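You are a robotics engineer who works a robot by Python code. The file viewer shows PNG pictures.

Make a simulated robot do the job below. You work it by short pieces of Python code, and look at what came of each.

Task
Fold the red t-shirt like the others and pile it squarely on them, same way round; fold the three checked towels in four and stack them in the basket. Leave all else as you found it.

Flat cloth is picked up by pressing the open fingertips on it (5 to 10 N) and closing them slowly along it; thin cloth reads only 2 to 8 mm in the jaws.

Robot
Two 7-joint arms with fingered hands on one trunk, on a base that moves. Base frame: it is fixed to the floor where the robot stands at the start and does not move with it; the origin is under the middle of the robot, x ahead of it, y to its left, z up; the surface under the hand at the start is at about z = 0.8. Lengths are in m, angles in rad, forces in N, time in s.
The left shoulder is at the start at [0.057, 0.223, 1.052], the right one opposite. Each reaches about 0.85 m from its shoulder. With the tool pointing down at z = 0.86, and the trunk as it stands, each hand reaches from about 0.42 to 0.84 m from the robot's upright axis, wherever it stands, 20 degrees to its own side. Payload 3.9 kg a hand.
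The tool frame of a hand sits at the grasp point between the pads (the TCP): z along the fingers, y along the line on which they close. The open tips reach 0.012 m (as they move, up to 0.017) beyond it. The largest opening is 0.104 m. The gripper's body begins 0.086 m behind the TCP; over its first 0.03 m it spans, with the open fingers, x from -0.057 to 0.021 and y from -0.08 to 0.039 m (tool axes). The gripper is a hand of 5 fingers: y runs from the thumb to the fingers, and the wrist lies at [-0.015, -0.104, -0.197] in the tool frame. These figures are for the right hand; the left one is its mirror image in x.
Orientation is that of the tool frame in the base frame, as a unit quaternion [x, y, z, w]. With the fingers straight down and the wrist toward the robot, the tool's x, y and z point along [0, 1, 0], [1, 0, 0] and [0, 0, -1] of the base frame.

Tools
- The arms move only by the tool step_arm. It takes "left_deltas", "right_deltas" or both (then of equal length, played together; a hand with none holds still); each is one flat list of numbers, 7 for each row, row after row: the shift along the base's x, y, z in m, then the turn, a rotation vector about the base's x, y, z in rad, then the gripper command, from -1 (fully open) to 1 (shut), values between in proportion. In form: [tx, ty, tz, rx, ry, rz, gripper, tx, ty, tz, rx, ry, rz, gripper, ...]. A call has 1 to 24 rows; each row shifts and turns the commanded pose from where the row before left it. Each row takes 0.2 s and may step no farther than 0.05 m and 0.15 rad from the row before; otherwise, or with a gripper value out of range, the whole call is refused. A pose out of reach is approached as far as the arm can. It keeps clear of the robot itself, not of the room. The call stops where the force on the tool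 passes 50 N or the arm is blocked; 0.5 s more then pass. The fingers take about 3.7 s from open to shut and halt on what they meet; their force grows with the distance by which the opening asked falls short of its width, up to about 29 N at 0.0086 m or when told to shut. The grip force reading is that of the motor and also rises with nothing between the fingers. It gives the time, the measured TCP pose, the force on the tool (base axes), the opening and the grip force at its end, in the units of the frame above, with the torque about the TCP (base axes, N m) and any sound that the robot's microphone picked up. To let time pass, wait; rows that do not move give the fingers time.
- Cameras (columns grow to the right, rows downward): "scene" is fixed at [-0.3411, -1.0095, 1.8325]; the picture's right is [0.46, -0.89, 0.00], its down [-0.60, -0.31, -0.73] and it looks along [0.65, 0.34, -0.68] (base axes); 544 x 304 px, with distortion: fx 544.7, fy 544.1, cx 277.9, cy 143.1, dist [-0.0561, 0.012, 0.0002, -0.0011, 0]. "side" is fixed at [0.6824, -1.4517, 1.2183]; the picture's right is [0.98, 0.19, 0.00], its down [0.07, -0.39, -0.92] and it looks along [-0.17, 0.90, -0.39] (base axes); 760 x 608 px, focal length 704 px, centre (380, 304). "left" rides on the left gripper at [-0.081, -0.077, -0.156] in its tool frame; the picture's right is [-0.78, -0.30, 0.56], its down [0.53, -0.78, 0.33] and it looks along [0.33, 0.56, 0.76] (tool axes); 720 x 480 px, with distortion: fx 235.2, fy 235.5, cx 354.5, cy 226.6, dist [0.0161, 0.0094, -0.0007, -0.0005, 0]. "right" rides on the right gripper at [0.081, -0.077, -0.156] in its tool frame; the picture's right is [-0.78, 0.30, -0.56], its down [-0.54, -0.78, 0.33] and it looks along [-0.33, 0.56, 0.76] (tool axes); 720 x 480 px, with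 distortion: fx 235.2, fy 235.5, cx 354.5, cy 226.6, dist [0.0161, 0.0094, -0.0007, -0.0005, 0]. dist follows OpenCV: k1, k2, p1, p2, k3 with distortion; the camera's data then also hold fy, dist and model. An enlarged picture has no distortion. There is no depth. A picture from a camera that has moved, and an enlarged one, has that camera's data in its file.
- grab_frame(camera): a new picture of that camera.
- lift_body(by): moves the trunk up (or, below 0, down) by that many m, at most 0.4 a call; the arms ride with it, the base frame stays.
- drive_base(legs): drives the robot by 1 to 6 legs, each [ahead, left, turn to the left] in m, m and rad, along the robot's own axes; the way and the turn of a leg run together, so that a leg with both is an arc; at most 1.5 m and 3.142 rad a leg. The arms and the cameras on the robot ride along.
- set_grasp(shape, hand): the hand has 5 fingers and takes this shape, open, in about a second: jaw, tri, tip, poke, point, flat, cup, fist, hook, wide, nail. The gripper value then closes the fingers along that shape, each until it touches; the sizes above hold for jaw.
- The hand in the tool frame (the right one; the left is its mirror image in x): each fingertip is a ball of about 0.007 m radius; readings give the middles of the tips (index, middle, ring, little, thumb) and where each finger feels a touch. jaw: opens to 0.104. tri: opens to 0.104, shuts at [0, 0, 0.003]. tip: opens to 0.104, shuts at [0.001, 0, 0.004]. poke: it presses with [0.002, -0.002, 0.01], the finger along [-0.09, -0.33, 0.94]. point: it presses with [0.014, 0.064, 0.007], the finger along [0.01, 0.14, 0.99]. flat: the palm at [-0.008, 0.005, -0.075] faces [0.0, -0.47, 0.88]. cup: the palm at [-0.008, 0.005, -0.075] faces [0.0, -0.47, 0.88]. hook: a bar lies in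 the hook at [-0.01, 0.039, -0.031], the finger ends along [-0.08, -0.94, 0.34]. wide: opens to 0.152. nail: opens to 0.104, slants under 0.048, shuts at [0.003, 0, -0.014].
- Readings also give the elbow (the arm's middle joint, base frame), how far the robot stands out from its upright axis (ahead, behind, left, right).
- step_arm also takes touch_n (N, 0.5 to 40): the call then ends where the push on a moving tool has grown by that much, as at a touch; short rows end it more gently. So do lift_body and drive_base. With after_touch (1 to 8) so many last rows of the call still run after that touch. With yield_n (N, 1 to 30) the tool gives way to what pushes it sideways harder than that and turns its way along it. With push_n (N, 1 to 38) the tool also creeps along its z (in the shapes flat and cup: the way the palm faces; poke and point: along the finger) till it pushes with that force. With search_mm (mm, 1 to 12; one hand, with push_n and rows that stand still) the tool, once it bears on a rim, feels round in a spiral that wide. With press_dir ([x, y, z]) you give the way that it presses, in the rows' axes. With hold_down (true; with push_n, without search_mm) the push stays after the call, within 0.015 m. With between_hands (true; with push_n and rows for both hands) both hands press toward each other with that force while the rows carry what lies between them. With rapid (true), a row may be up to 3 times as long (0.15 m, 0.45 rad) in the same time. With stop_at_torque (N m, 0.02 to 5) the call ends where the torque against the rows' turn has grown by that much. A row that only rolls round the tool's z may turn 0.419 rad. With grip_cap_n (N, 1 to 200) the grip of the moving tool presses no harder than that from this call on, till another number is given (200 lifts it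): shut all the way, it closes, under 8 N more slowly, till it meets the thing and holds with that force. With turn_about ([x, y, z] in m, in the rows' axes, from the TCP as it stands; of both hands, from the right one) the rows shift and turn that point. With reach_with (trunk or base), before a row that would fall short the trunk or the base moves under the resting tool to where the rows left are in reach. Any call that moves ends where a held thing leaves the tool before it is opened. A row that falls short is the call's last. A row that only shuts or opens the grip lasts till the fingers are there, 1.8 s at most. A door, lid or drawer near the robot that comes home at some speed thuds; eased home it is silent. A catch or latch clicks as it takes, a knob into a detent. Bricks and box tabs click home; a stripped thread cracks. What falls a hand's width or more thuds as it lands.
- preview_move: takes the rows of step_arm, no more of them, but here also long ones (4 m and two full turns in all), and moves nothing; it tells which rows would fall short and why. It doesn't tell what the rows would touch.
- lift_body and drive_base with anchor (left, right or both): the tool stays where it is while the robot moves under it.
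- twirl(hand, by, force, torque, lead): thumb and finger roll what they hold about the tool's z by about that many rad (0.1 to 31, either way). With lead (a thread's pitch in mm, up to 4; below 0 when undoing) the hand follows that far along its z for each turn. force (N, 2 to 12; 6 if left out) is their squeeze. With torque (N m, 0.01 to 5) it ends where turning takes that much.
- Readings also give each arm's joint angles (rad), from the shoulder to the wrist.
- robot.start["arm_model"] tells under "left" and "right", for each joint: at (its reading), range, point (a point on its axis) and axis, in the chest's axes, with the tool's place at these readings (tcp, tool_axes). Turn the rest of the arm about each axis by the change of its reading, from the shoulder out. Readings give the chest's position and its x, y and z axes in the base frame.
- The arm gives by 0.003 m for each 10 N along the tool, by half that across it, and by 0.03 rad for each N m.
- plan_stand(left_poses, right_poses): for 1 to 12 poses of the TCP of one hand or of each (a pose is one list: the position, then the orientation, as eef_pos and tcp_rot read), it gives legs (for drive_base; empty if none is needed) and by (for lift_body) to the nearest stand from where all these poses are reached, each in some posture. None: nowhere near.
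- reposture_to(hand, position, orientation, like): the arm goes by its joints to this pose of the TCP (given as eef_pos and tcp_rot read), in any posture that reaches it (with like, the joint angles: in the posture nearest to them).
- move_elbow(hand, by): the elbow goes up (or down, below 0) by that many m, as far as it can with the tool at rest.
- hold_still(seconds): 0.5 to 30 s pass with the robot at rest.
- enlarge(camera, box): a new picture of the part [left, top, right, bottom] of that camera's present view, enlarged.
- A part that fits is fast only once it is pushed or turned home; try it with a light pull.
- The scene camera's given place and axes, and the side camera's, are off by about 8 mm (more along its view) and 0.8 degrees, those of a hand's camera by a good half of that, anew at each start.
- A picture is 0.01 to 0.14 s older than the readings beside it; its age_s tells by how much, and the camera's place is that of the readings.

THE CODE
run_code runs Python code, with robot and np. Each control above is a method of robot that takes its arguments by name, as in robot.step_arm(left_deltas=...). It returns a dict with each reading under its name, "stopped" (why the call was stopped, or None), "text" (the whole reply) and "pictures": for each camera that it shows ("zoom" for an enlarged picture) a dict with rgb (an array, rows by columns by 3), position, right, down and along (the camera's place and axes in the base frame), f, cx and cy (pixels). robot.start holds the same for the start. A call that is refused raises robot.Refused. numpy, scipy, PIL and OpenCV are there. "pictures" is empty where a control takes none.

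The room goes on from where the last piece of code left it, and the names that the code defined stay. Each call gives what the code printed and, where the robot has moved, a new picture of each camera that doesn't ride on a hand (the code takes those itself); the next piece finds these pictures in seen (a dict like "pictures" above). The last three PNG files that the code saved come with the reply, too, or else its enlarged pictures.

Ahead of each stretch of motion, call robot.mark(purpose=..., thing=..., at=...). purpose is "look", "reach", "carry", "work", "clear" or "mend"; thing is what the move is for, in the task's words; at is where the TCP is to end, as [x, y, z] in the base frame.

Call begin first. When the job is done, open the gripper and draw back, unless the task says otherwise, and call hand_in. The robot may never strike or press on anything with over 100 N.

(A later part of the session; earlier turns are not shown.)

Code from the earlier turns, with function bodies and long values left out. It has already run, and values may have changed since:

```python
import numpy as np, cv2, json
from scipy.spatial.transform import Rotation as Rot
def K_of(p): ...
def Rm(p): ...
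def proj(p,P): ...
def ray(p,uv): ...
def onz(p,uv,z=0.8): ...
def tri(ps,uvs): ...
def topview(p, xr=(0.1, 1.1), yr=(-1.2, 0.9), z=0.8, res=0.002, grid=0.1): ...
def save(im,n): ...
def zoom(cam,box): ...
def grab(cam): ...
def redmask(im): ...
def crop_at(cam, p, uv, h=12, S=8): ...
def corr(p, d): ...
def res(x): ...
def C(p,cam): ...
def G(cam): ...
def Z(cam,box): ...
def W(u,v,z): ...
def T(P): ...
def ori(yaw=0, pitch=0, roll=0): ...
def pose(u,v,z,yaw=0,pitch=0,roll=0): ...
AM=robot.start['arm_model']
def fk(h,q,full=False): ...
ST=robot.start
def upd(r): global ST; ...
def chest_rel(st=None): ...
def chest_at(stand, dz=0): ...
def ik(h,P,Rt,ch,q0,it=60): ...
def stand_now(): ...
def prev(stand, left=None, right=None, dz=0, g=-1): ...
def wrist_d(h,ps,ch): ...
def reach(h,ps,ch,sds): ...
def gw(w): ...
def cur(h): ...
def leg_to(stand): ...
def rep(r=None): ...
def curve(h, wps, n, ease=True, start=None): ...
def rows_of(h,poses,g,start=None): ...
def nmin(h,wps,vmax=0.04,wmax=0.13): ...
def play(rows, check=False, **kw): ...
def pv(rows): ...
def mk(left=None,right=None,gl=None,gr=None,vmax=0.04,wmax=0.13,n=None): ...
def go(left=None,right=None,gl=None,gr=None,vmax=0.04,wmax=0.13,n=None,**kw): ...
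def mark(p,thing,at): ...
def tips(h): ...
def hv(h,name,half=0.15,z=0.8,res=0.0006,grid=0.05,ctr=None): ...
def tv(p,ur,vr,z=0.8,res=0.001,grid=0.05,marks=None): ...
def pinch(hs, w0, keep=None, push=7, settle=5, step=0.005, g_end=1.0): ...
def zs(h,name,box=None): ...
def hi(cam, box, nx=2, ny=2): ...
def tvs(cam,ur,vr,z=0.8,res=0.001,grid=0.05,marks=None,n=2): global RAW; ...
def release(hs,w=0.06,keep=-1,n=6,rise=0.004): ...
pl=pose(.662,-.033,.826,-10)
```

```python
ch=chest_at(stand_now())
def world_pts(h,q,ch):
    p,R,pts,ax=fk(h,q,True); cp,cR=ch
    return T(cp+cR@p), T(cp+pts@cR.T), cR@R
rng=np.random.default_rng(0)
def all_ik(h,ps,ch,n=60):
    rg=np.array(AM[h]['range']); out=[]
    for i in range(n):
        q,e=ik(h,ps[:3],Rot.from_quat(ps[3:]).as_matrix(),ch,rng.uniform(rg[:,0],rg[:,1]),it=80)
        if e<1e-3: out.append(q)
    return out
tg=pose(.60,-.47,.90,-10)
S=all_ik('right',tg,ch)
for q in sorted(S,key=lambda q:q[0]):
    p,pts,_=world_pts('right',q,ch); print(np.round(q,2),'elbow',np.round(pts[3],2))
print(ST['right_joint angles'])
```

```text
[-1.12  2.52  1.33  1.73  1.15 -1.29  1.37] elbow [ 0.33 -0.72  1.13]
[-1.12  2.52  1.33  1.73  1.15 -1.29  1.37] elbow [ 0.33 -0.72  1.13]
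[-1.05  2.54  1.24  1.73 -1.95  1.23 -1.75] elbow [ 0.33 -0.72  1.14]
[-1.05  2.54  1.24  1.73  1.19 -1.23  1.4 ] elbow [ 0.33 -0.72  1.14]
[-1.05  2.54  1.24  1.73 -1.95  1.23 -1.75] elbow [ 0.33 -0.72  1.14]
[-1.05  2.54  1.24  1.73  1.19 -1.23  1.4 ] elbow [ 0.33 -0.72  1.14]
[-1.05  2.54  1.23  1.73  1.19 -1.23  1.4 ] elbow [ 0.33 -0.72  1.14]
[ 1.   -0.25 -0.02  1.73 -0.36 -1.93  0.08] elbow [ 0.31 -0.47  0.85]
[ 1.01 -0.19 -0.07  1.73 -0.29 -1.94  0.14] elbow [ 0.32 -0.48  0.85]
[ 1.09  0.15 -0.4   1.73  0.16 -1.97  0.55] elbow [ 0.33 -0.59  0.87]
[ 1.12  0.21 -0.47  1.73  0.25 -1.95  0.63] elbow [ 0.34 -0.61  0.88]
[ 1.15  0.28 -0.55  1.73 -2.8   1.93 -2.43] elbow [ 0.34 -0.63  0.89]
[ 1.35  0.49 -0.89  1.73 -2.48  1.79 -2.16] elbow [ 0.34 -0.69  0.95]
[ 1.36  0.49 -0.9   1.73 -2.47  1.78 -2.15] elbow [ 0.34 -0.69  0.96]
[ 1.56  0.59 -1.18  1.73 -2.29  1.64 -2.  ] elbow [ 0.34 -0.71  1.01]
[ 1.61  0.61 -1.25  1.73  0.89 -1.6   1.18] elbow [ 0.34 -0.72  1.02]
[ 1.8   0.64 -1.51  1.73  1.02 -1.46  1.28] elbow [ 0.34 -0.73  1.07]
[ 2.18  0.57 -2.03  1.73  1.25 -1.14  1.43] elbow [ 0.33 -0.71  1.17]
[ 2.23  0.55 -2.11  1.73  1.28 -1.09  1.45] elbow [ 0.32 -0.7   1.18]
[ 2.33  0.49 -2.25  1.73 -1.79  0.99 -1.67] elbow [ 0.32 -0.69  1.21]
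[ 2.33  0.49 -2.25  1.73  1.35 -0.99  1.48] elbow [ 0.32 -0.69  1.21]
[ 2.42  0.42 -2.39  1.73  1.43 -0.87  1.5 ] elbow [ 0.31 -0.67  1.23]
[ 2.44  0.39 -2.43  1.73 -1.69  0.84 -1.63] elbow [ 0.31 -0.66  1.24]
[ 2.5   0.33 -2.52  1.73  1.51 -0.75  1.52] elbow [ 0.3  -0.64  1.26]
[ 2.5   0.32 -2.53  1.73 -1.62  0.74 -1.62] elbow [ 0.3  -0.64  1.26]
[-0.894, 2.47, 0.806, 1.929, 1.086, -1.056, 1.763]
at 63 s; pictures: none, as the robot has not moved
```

```python
def solve(h,ps,ch,q0):
    return ik(h,ps[:3],Rot.from_quat(ps[3:]).as_matrix(),ch,q0,it=200)
a=pose(.52,-.50,.97,-15)
qa,e=solve('right',a,ch,ST['right_joint angles']); print(np.round(qa,2),e)
for b in [pose(.60,-.45,.97,-10),pose(.52,-.45,.97,-10)]:
    qb,e=solve('right',b,ch,[1.7,0.62,-1.4,1.73,0.95,-1.5,1.22]); print(np.round(qb,2),e)
    for s in np.linspace(0,1,9):
        p,pts,R=world_pts('right',qa+(qb-qa)*s,ch); print(np.round(p,2),'elbow',np.round(pts[3],2),'wrist',np.round(pts[5],2))
```

```text
[-0.58  2.48  0.94  2.01  1.45 -1.2   1.54] 9.126663891468039e-06
[ 1.83  0.55 -1.34  1.66  1.06 -1.63  1.2 ] 0.0001249258999695571
[ 0.52 -0.5   0.97] elbow [ 0.26 -0.73  1.24] wrist [ 0.42 -0.49  1.17]
[ 0.53 -0.66  1.03] elbow [ 0.17 -0.79  1.24] wrist [ 0.41 -0.61  1.21]
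[ 0.5  -0.78  1.03] elbow [ 0.1  -0.84  1.19] wrist [ 0.38 -0.72  1.21]
[ 0.47 -0.83  0.98] elbow [ 0.07 -0.87  1.12] wrist [ 0.36 -0.79  1.17]
[ 0.48 -0.82  0.92] elbow [ 0.09 -0.87  1.04] wrist [ 0.38 -0.81  1.12]
[ 0.52 -0.75  0.88] elbow [ 0.15 -0.86  0.99] wrist [ 0.42 -0.77  1.09]
[ 0.56 -0.64  0.89] elbow [ 0.23 -0.82  0.98] wrist [ 0.48 -0.69  1.09]
[ 0.59 -0.53  0.92] elbow [ 0.3  -0.77  1.01] wrist [ 0.5  -0.57  1.12]
[ 0.6  -0.45  0.97] elbow [ 0.35 -0.7   1.08] wrist [ 0.49 -0.45  1.17]
[ 1.83  0.64 -1.3   1.98  1.12 -1.76  1.38] 1.6926716090322124e-06
[ 0.52 -0.5   0.97] elbow [ 0.26 -0.73  1.24] wrist [ 0.42 -0.49  1.17]
[ 0.52 -0.65  1.02] elbow [ 0.17 -0.79  1.24] wrist [ 0.4 -0.6  1.2]
[ 0.48 -0.75  1.02] elbow [ 0.1  -0.84  1.2 ] wrist [ 0.37 -0.7   1.21]
[ 0.45 -0.8   0.98] elbow [ 0.07 -0.86  1.13] wrist [ 0.35 -0.75  1.18]
[ 0.46 -0.78  0.93] elbow [ 0.08 -0.87  1.06] wrist [ 0.36 -0.77  1.13]
[ 0.48 -0.71  0.91] elbow [ 0.14 -0.86  1.  ] wrist [ 0.39 -0.73  1.11]
[ 0.51 -0.61  0.91] elbow [ 0.21 -0.83  0.99] wrist [ 0.42 -0.65  1.11]
[ 0.52 -0.52  0.93] elbow [ 0.28 -0.79  1.02] wrist [ 0.43 -0.55  1.14]
[ 0.52 -0.45  0.97] elbow [ 0.34 -0.73  1.08] wrist [ 0.41 -0.45  1.17]
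at 63 s; pictures: none, as the robot has not moved
```

```python
a=pose(.45,-.58,1.02,-5)
qa,e=solve('right',a,ch,ST['right_joint angles']); print(np.round(qa,2),e)
b=pose(.56,-.47,1.01,-10)
qb,e=solve('right',b,ch,[1.7,0.62,-1.4,1.73,0.95,-1.5,1.22]); print(np.round(qb,2),e)
for s in np.linspace(0,1,9):
    p,pts,R=world_pts('right',qa+(qb-qa)*s,ch); print(np.round(p,2),'elbow',np.round(pts[3],2),'wrist',np.round(pts[5],2))
mark('clear','red t-shirt',a)
go(left=[pose(.69,-.037,.87,-10),pose(.72,-.03,.91,-15,0,8)],right=[pose(.56,-.545,.88,-20),a],gl=gw(.045),gr=gw(.045)); rep()
save(tvs('scene',(0.3,1.05),(-0.62,0.3)),'t1.png')
```

```text
[-0.28  2.1   0.86  2.18  1.58 -1.25  1.12] 2.777163178270482e-05
[ 1.9   0.63 -1.28  1.79  1.15 -1.73  1.21] 1.18757277047175e-06
[ 0.45 -0.58  1.02] elbow [ 0.15 -0.82  1.21] wrist [ 0.34 -0.59  1.22]
[ 0.45 -0.67  1.03] elbow [ 0.1  -0.85  1.17] wrist [ 0.34 -0.66  1.22]
[ 0.45 -0.72  1.01] elbow [ 0.08 -0.87  1.11] wrist [ 0.33 -0.72  1.2 ]
[ 0.45 -0.73  0.98] elbow [ 0.08 -0.87  1.05] wrist [ 0.34 -0.76  1.17]
[ 0.48 -0.71  0.96] elbow [ 0.12 -0.87  1.01] wrist [ 0.37 -0.75  1.15]
[ 0.51 -0.65  0.94] elbow [ 0.18 -0.85  0.99] wrist [ 0.41 -0.71  1.14]
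[ 0.53 -0.58  0.95] elbow [ 0.24 -0.81  1.  ] wrist [ 0.44 -0.64  1.15]
[ 0.55 -0.52  0.98] elbow [ 0.3  -0.77  1.04] wrist [ 0.46 -0.56  1.18]
[ 0.56 -0.47  1.01] elbow [ 0.33 -0.72  1.1 ] wrist [ 0.45 -0.47  1.21]
t 65.3 stopped: None | stand [ 0.005 -0.325 -0.151] chest z 1.0583
  left [ 0.7204 -0.0307  0.9101] ypr [-14.8   0.4   8.3] F [0.2 0.7 0.5] open 0.0442 grip 0.0 elbow [0.33 0.09 1.06] q [ 1.75  0.68 -1.39  1.1   1.25 -1.12  0.15]
  right [ 0.4499 -0.58    1.0202] ypr [-5.2  0.5  0.2] F [ 0.2 -0.1  0.1] open 0.0455 grip 0.0 elbow [ 0.15 -0.82  1.2 ] q [-0.32  2.09  0.92  2.19  1.56 -1.28  1.14]
at 65 s; pictures: scene, side, t1.png
```

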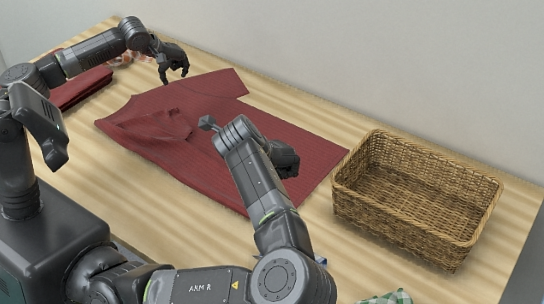

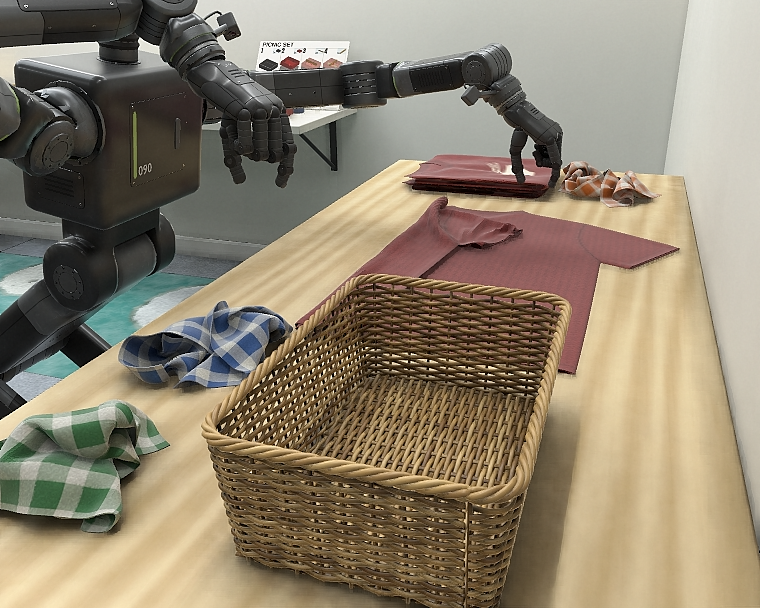

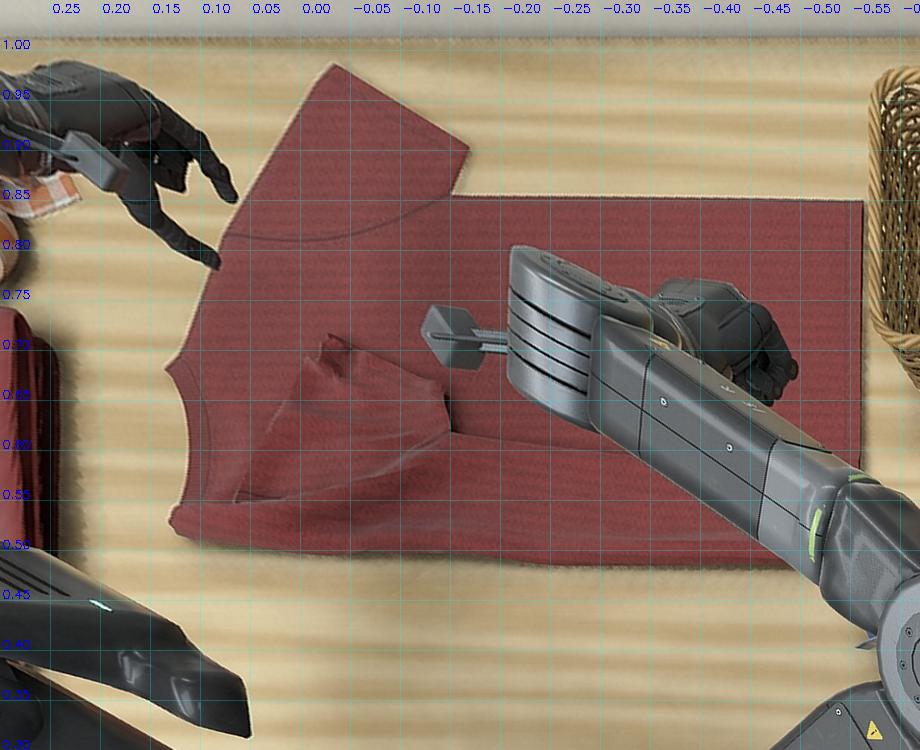

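```python
mark('reach','red t-shirt: far hem corner',pose(.842,-.55,.845))
r=upd(robot.reposture_to(hand='right',position=[float(x) for x in b[:3]],orientation=[float(x) for x in b[3:]],like=[float(x) for x in qb])); rep()
for stand in [(0.13,-0.26,-10),(0.13,-0.27,-7),(0.12,-0.27,-8)]:
  for yl,rl in [(-31,15),(-31,22)]:
    o=prev(stand,left=[pose(.9,-.04,.87,yl,0,rl),pose(.968,-.04,.812,yl,0,rl),pose(.85,-.034,.94,-15,0,rl/2),pose(.75,-.034,.97,-10,0),pose(.585,-.034,.83,-5,0)],right=[pose(.80,-.54,.87,-20),pose(.845,-.551,.812,-20),pose(.8,-.545,.86,-10),pose(.75,-.545,.87,0),pose(.69,-.545,.825,10,10)])
    print(stand,yl,rl,[ (k,v[:90]) for k,v in o.items() if 'short' in k])
```

```text
t 69.9 stopped: None | stand [ 0.005 -0.325 -0.151] chest z 1.0584
  left [ 0.72   -0.0298  0.9103] ypr [-14.8   0.3   8.1] F [0.2 0.4 0.2] open 0.0442 grip 0.2 elbow [0.33 0.09 1.06] q [ 1.76  0.68 -1.42  1.11  1.27 -1.11  0.16]
  right [ 0.5604 -0.4696  1.0101] ypr [-9.9 -0.   0.2] F [ 0.2 -0.2  0.1] open 0.0455 grip 0.0 elbow [ 0.34 -0.72  1.1 ] q [ 1.88  0.62 -1.26  1.79  1.14 -1.75  1.21]
(0.13, -0.26, -10) -31 15 [('left hand would fall short', 'row 2 (row 2: the arm is stretched; short by 0.004 m and 0.0 rad; another posture of the a')]
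(0.13, -0.26, -10) -31 22 []
(0.13, -0.27, -7) -31 15 [('left hand would fall short', 'row 2 (row 2: the arm is stretched; short by 0.018 m and 0.0 rad; another posture of the a')]
(0.13, -0.27, -7) -31 22 []
(0.12, -0.27, -8) -31 15 [('left hand would fall short', 'row 2 (row 2: the arm is stretched; short by 0.026 m and 0.0 rad; another posture of the a')]
(0.12, -0.27, -8) -31 22 [('left hand would fall short', 'row 2 (row 2: the arm is stretched; short by 0.01 m and 0.0 rad; another posture of the ar')]
at 70 s; pictures: scene, side
```

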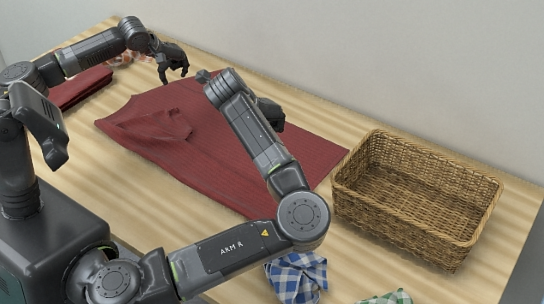

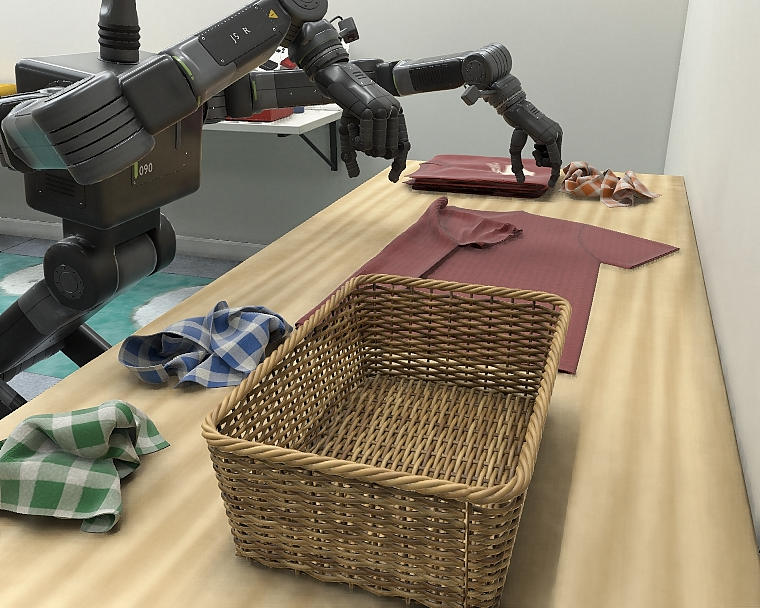

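```python
pl=pose(.962,-.04,.845,-31,0,22); pr=pose(.840,-.549,.845,-20)
mark('reach','red t-shirt: far sleeve tip and hem corner',pl)
upd(robot.drive_base(legs=[leg_to((0.132,-0.26,-9))])); rep()
if not ST['stopped']:
    go(left=[pl],right=[pose(.79,-.535,.91,-20),pr],gl=gw(.022),gr=gw(.022)); rep()
    hv('left','l.png',half=0.1,res=0.0004,z=0.803); hv('right','r.png',half=0.1,res=0.0004,z=0.803)
```

```text
t 71.9 stopped: None | stand [ 0.138 -0.263 -9.031] chest z 1.0584
  left [ 0.8863 -0.0815  0.9107] ypr [-23.9   0.3   8.1] F [0.3 0.3 0. ] open 0.0442 grip 0.1 elbow [0.52 0.1  1.06] q [ 1.76  0.69 -1.42  1.11  1.27 -1.11  0.16]
  right [ 0.6593 -0.4908  1.0101] ypr [-19.   -0.1   0.1] F [ 0.  -0.2  0.1] open 0.0455 grip 0.1 elbow [ 0.4  -0.71  1.1 ] q [ 1.88  0.62 -1.25  1.79  1.14 -1.75  1.21]
t 75.1 stopped: None | stand [ 0.138 -0.263 -9.031] chest z 1.0582
  left [ 0.9623 -0.0402  0.8451] ypr [-30.8  -0.   22.1] F [-0.2  0.4 -0.1] open 0.0221 grip 0.0 elbow [0.54 0.04 1.03] q [ 1.67  0.49 -1.43  0.65  1.24 -0.87 -0.27]
  right [ 0.8402 -0.5493  0.8445] ypr [-20.1  -0.1   0.1] F [ 0.2  0.1 -0.1] open 0.0218 grip 0.1 elbow [ 0.45 -0.63  1.02] q [ 1.63  0.35 -1.36  0.96  0.92 -1.2   0.84]
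at 75 s; pictures: scene, side, l.png, r.png
```

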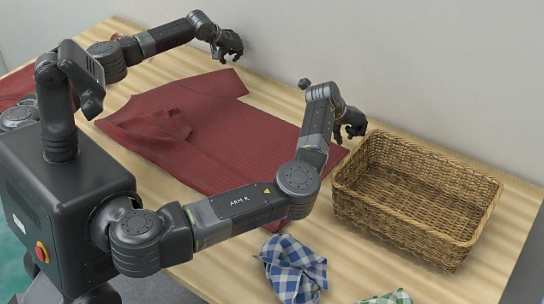

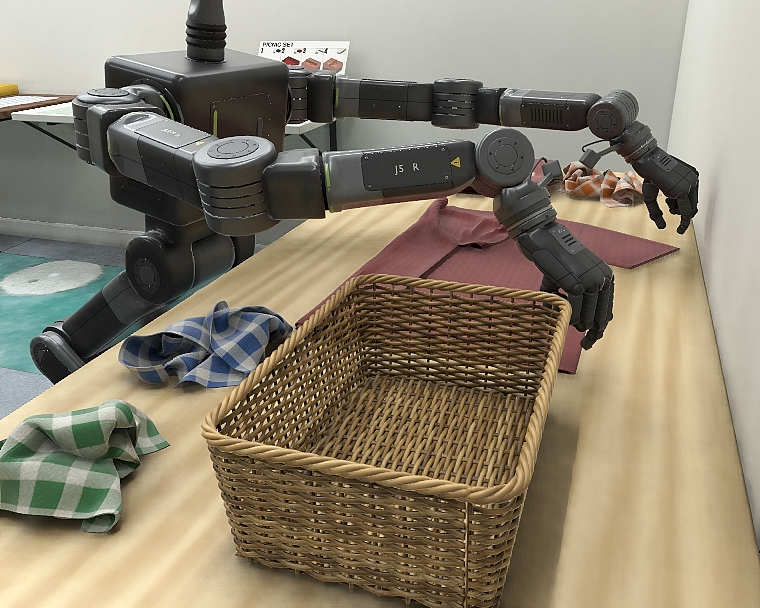

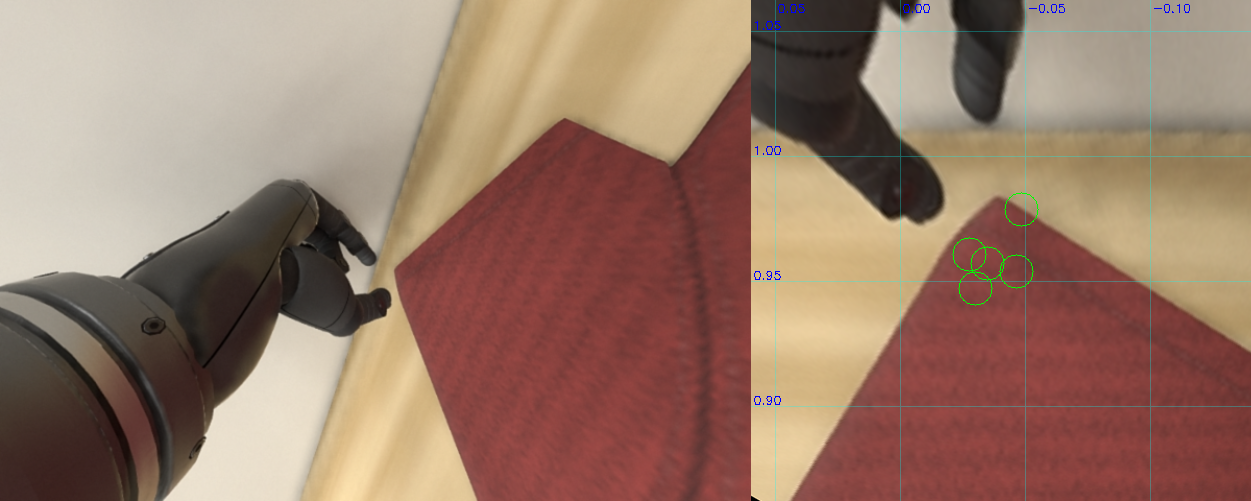

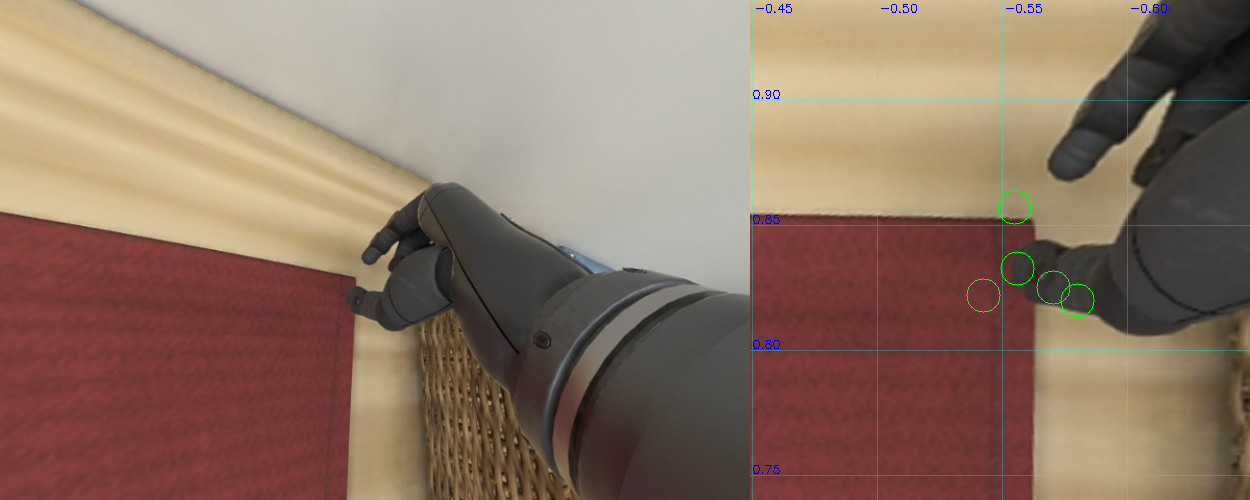

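```python
pl=pose(.967,-.045,.816,-31,0,22); pr=pose(.843,-.549,.816,-20)
mark('reach','red t-shirt: far sleeve tip and hem corner',pl)
go(left=[pl],right=[pr],vmax=0.012)
r=pinch(['left','right'],{'left':.022,'right':.022},keep={'left':-1,'right':-1},push=6,settle=4,step=0.004)
zs('left','l.png',[320,220,440,330]); zs('right','r.png',[290,220,410,330])
```

```text
t 77.9 stopped: None | stand [ 0.138 -0.263 -9.031] chest z 1.0584
  left [ 0.9678 -0.044   0.8123] ypr [-31.2   0.3  21.9] F [ 0.  -0.3  7. ] open 0.0231 grip 0.1 elbow [0.55 0.02 1.02] q [ 1.61  0.43 -1.4   0.53  1.25 -0.8  -0.34]
  right [ 0.8429 -0.5487  0.813 ] ypr [-20.1  -0.1   0.2] F [-0.1  0.1  6.9] open 0.0221 grip 0.1 elbow [ 0.45 -0.63  1.01] q [ 1.58  0.33 -1.36  0.9   0.89 -1.14  0.84]
   left_touch [[-0.003, 0.0185, 0.0117], None, None, None, [-0.0035, -0.0217, 0.0127]]
t 80.4 stopped: None | stand [ 0.138 -0.263 -9.031] chest z 1.0583
  left [ 0.9613 -0.0399  0.8119] ypr [-31.2   0.5  22. ] F [ 1.7 -1.3  7.6] open 0.0073 grip 28.9 elbow [0.54 0.04 1.02] q [ 1.6   0.48 -1.41  0.63  1.22 -0.81 -0.28]
  right [ 0.8354 -0.5453  0.8107] ypr [-20.1   0.3   0.2] F [ 1.3 -0.1  5.5] open 0.0046 grip 28.4 elbow [ 0.45 -0.63  1.  ] q [ 1.57  0.36 -1.37  0.98  0.87 -1.15  0.89]
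   left_touch [[-0.004, 0.0086, 0.0111], None, None, None, None]
at 81 s; pictures: scene, side, l.png, r.png
```

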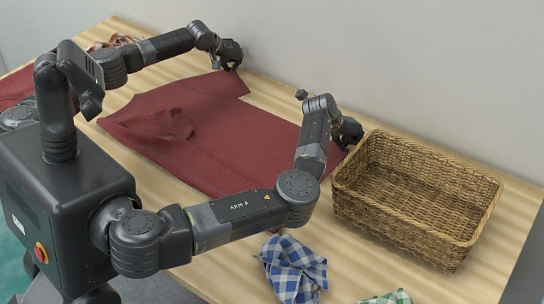

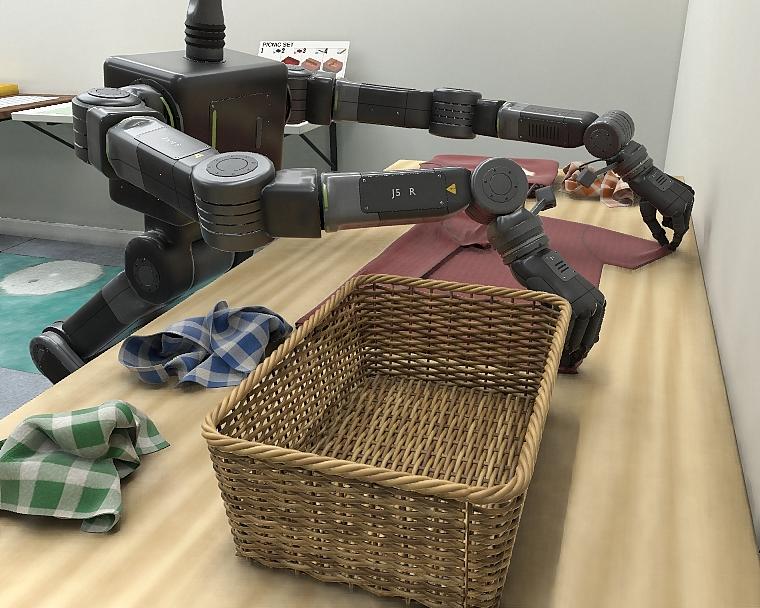

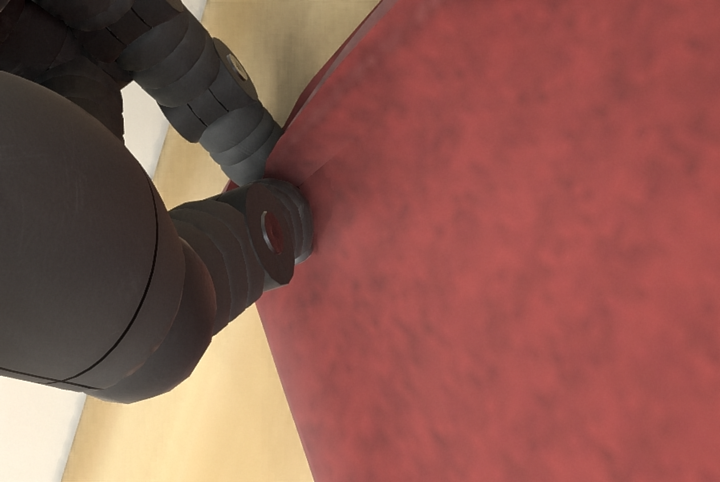

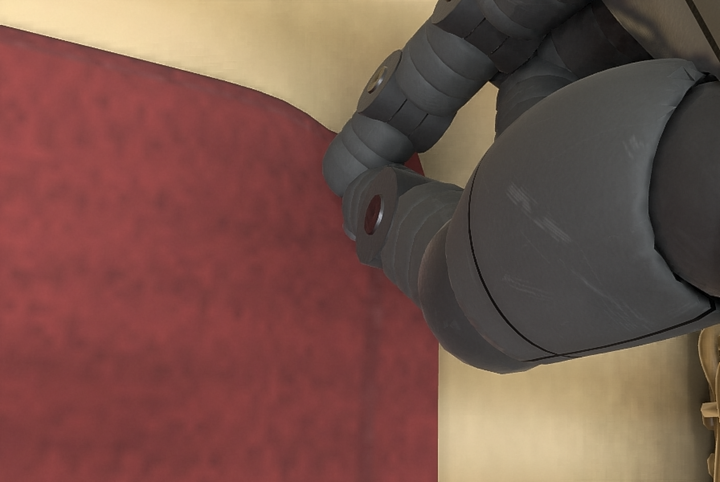

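```python
L=[pose(.935,-.039,.88,-28,0,18),pose(.86,-.038,.945,-20,0,12),pose(.765,-.038,.968,-10,0,5),pose(.665,-.038,.925,0),pose(.612,-.038,.86,5)]
R=[pose(.826,-.545,.842,-15),pose(.80,-.545,.866,-8),pose(.765,-.545,.874,0),pose(.728,-.545,.862,8),pose(.706,-.545,.84,14)]
mark('work','red t-shirt: fold the far side in',L[-1])
r=go(left=L,right=R,vmax=0.03); rep()
save(tvs('scene',(0.4,1.0),(-0.62,0.3),z=0.808),'t1.png')
hv('left','l.png',half=0.2,res=0.0008,z=0.808,ctr=(.64,-.03)); hv('right','r.png',half=0.22,res=0.0009,z=0.808,ctr=(.64,-.38))
```

```text
!! stopped in row 4 (right hand): the held thing left the tool; the commanded pose is now the measured one []
t 82.8 stopped: stopped in row 4 (right hand): the held thing left the tool; the commanded pose is now the measured one | stand [ 0.138 -0.263 -9.031] chest z 1.0582
  left [ 0.9446 -0.0367  0.8545] ypr [-28.9  -0.1  19.4] F [0.2 0.1 0.1] open 0.0066 grip 13.3 elbow [0.54 0.06 1.03] q [ 1.66  0.56 -1.4   0.79  1.2  -0.94 -0.17]
  right [ 0.8302 -0.5453  0.8282] ypr [-16.6  -0.   -0.3] F [-0.   0.2 -0.2] open 0.0 grip 12.3 elbow [ 0.44 -0.64  1.01] q [ 1.59  0.39 -1.35  1.03  0.9  -1.18  0.83]
at 83 s; pictures: scene, side, t1.png, l.png, r.png
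```

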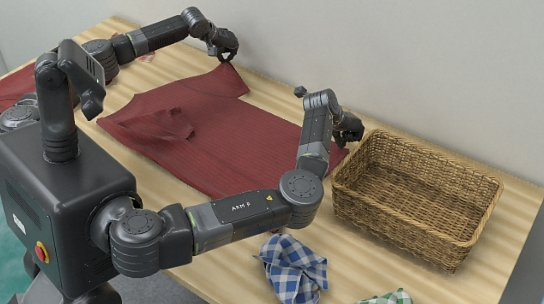

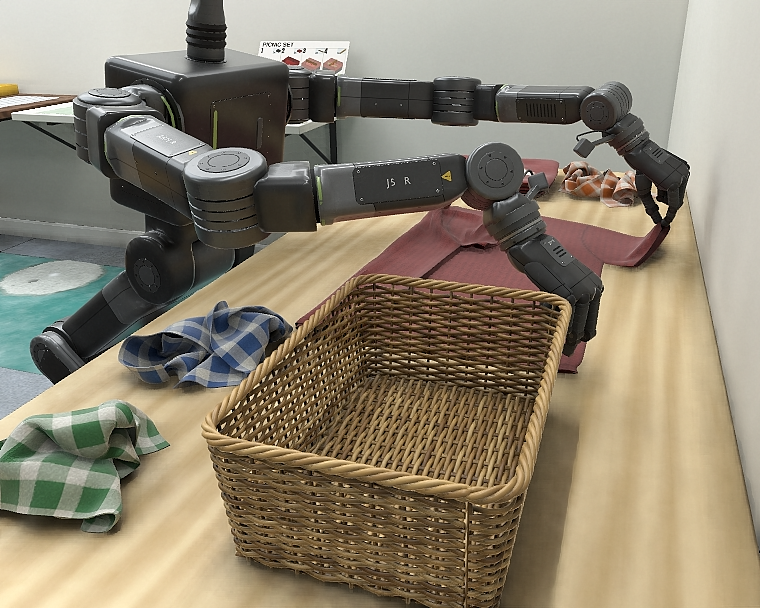

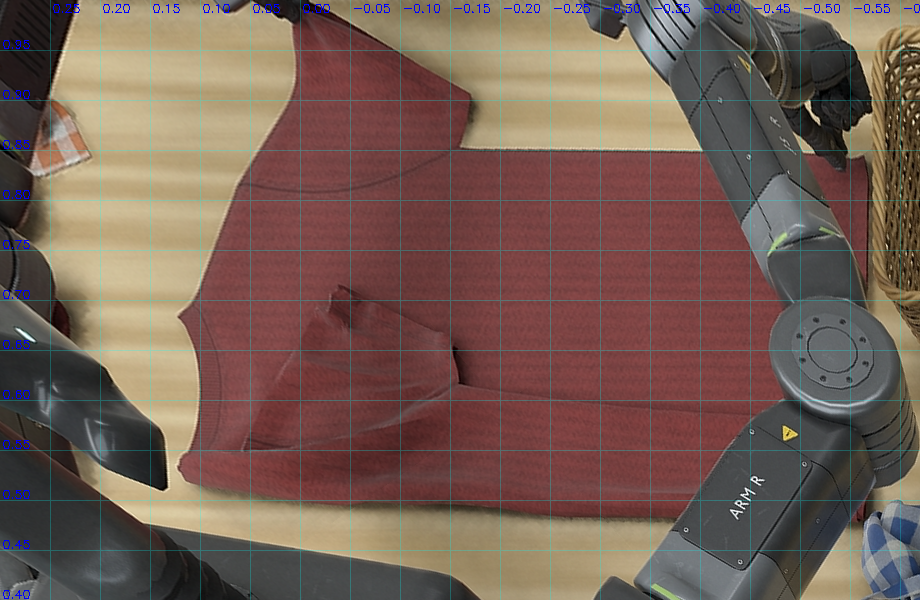

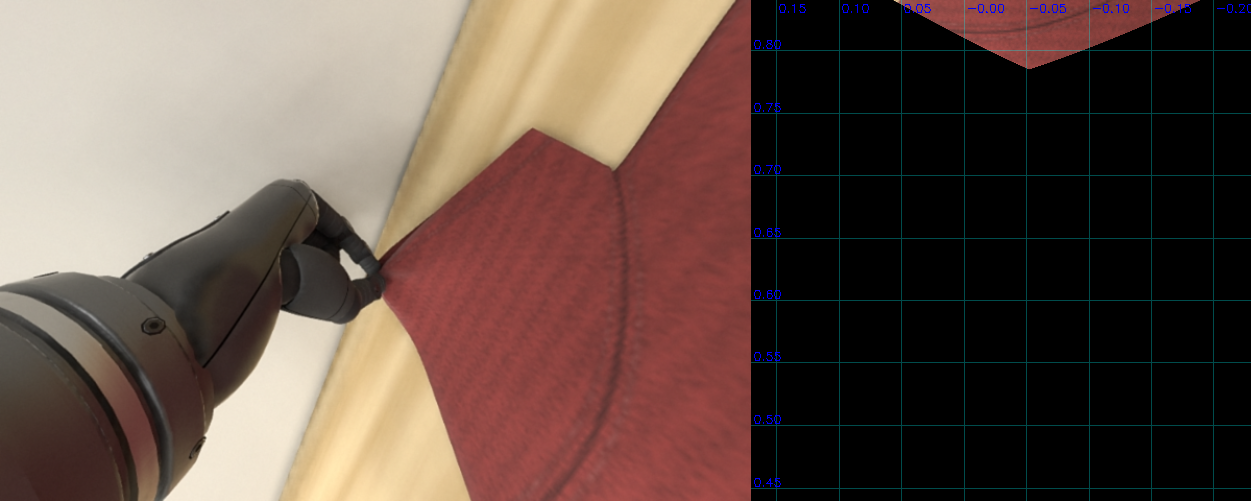

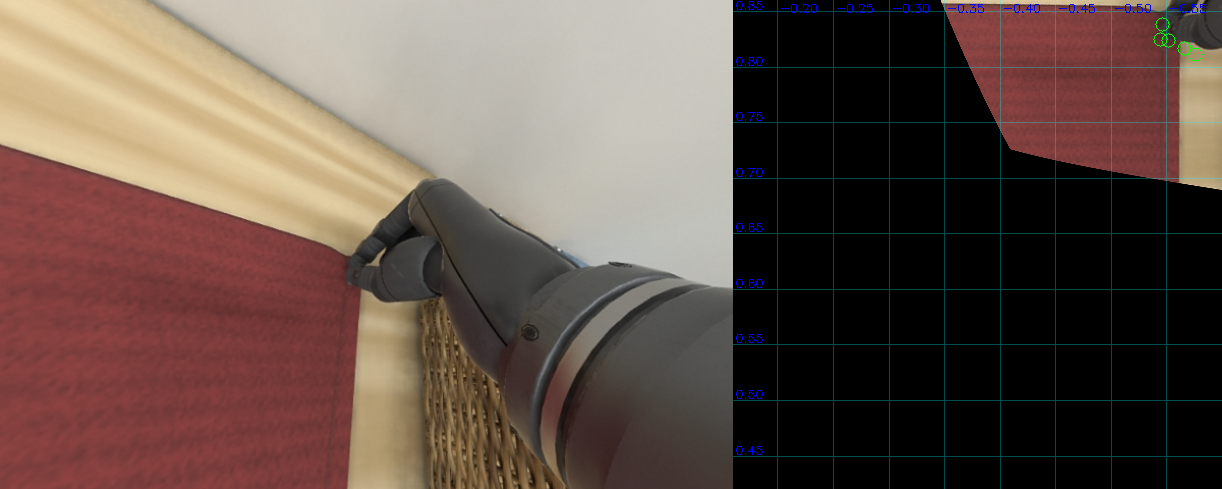

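```python
pr=pose(.834,-.546,.822,-18)
mark('mend','red t-shirt: far hem corner',pr)
go(right=[pr],gr=gw(.036),n=7); rep()
hv('right','r.png',half=0.07,res=0.0003,z=0.803); zs('right','r2.png',[290,220,410,330])
```

```text
t 84.6 stopped: None | stand [ 0.138 -0.263 -9.031] chest z 1.0582
  left [ 0.9442 -0.0367  0.8549] ypr [-28.9  -0.1  19.2] F [ 0.2 -0.2  0.2] open 0.0046 grip 12.9 elbow [0.54 0.06 1.03] q [ 1.66  0.57 -1.4   0.79  1.2  -0.94 -0.17]
  right [ 0.8343 -0.5462  0.8227] ypr [-17.8   0.2  -0.1] F [ 0.   0.  -0.1] open 0.037 grip 0.1 elbow [ 0.44 -0.64  1.01] q [ 1.58  0.38 -1.35  1.    0.89 -1.16  0.84]
at 85 s; pictures: scene, side, r.png, r2.png
```

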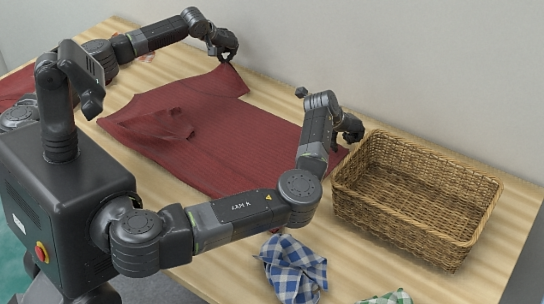

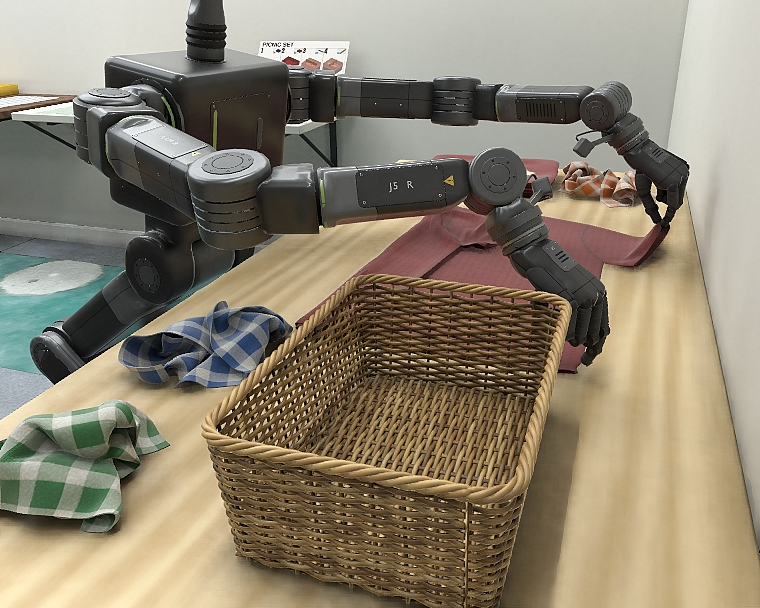

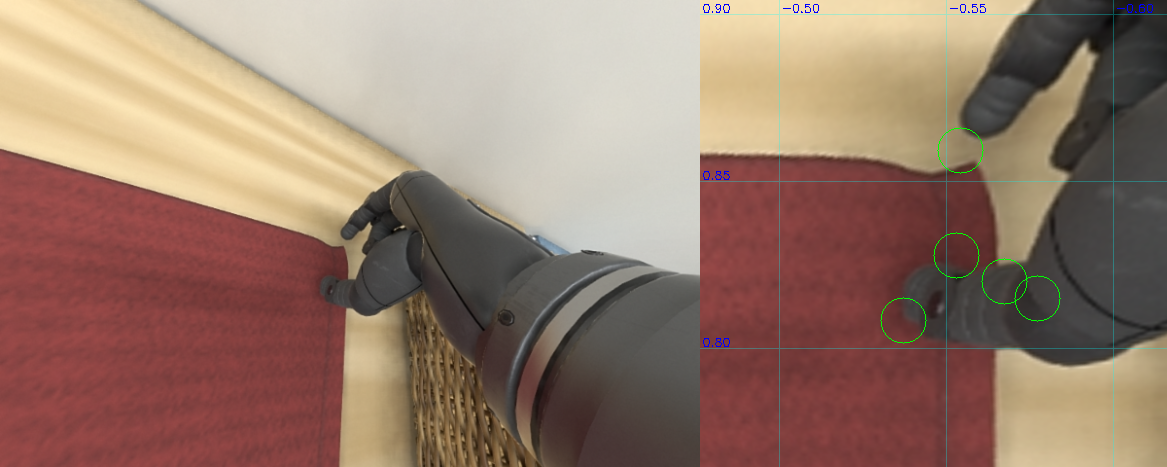

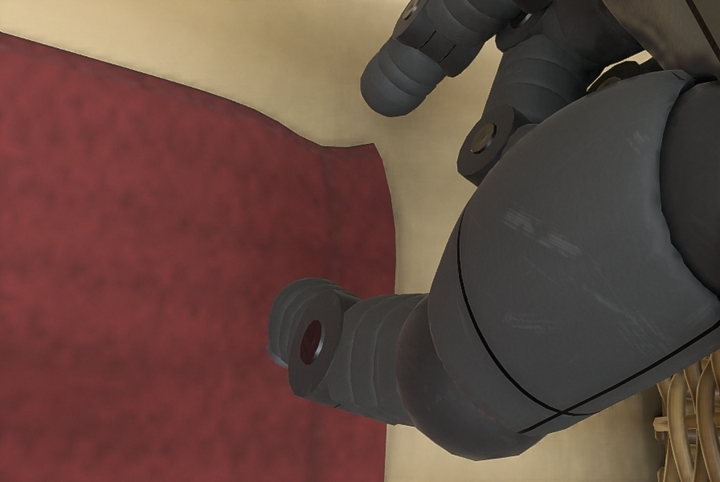

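```python
pr=pose(.830,-.539,.816,-33)
mark('mend','red t-shirt: far hem corner',pr)
go(right=[pr],gr=gw(.035),vmax=0.012)
r=pinch(['right'],{'right':.035},keep={'right':-1},push=6,settle=3,step=0.004)
zs('right','r2.png',[290,220,410,330])
print(ST['right_fingertips'],ST['left_fingertips'])
```

```text
t 86.7 stopped: None | stand [ 0.138 -0.263 -9.031] chest z 1.0583
  left [ 0.9441 -0.0363  0.8546] ypr [-28.9  -0.1  19.2] F [0.3 0.  0. ] open 0.0046 grip 12.6 elbow [0.54 0.06 1.03] q [ 1.66  0.56 -1.4   0.78  1.2  -0.94 -0.18]
  right [ 0.8297 -0.5381  0.813 ] ypr [-33.2  -0.    0.3] F [-0.3  0.1  6.7] open 0.036 grip 0.1 elbow [ 0.45 -0.62  1.  ] q [ 1.57  0.3  -1.36  0.97  0.78 -1.3   1.13]
t 89.7 stopped: None | stand [ 0.138 -0.263 -9.031] chest z 1.0583
  left [ 0.9441 -0.036   0.8548] ypr [-28.9  -0.1  19.2] F [0.3 0.2 0.3] open 0.0046 grip 12.7 elbow [0.54 0.06 1.03] q [ 1.66  0.56 -1.4   0.78  1.2  -0.94 -0.18]
  right [ 0.8177 -0.53    0.8113] ypr [-33.1   0.4   0.2] F [ 1.  -0.6  7.8] open 0.0063 grip 28.6 elbow [ 0.45 -0.63  1.  ] q [ 1.56  0.33 -1.36  1.07  0.75 -1.34  1.19]
   right_touch [[0.0046, 0.009, 0.0108], None, None, None, None]
[[0.0019, 0.0063, 0.0037], [-0.0072, -0.0021, -0.059], [-0.025, -0.0037, -0.0652], [-0.0368, -0.0063, -0.0701], [-0.0028, -0.0058, 0.0014]] [[-0.0012, 0.0064, 0.0033], [0.008, -0.0022, -0.0591], [0.026, -0.0039, -0.066], [0.0378, -0.0051, -0.0713], [0.0, -0.0072, 0.0019]]
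at 90 s; pictures: scene, side, r2.png
```

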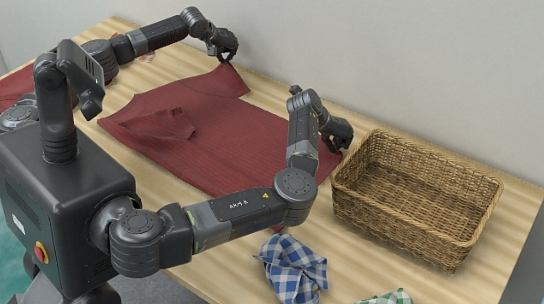

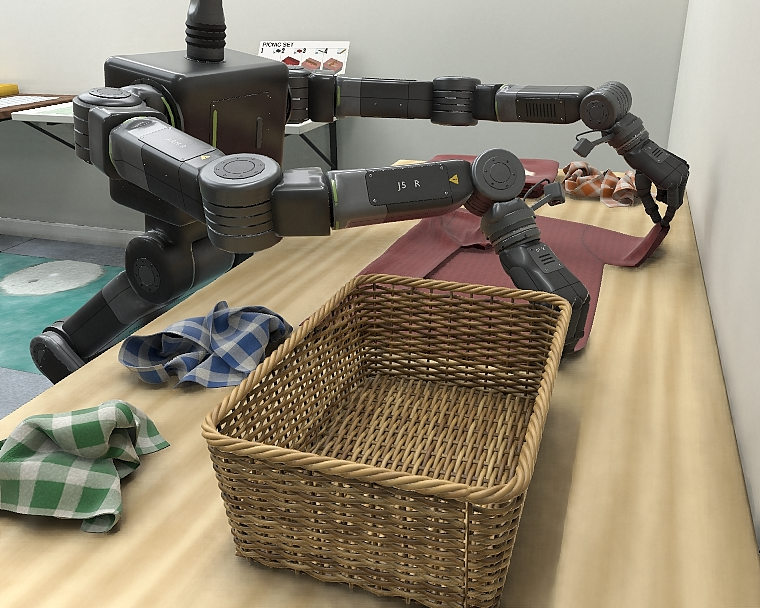

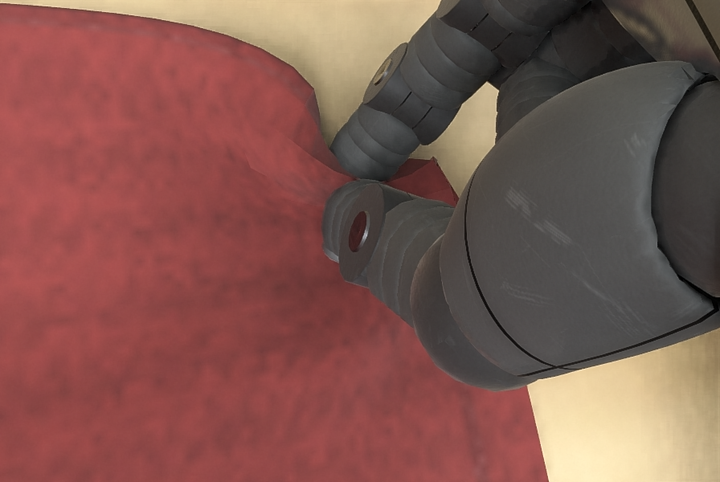

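```python
L=[pose(.92,-.038,.90,-26,0,17),pose(.86,-.038,.945,-20,0,12),pose(.77,-.038,.965,-10,0,5),pose(.675,-.038,.925,0),pose(.62,-.038,.86,5)]
R=[pose(.812,-.53,.835,-26),pose(.793,-.53,.853,-15),pose(.765,-.53,.86,0),pose(.735,-.53,.852,12),pose(.716,-.53,.836,22)]
mark('work','red t-shirt: fold the far side in',L[-1])
r=go(left=L,right=R,gl=1,gr=1,vmax=0.028); rep()
save(tvs('scene',(0.4,1.0),(-0.62,0.3),z=0.808),'t1.png')
hv('left','l.png',half=0.2,res=0.0008,z=0.808,ctr=(.64,-.03)); hv('right','r.png',half=0.22,res=0.0009,z=0.808,ctr=(.64,-.38))
```

```text
t 94.7 stopped: None | stand [ 0.138 -0.263 -9.031] chest z 1.0604
  left [ 0.6207 -0.0388  0.8603] ypr [ 4.8 -0.1 -0.2] F [ 0.2  0.2 -0.1] open 0.002 grip 13.4 elbow [0.38 0.24 1.04] q [ 1.59  1.3  -1.4   2.33  0.95 -1.43  1.3 ]
  right [ 0.7148 -0.5308  0.8323] ypr [21.9 -0.5 -0.1] F [0.1 0.2 0. ] open 0.0023 grip 29.4 elbow [ 0.36 -0.74  1.  ] q [ 1.48  0.75 -1.26  1.56  1.23 -1.08  0.24]
at 95 s; pictures: scene, side, t1.png, l.png, r.png
```

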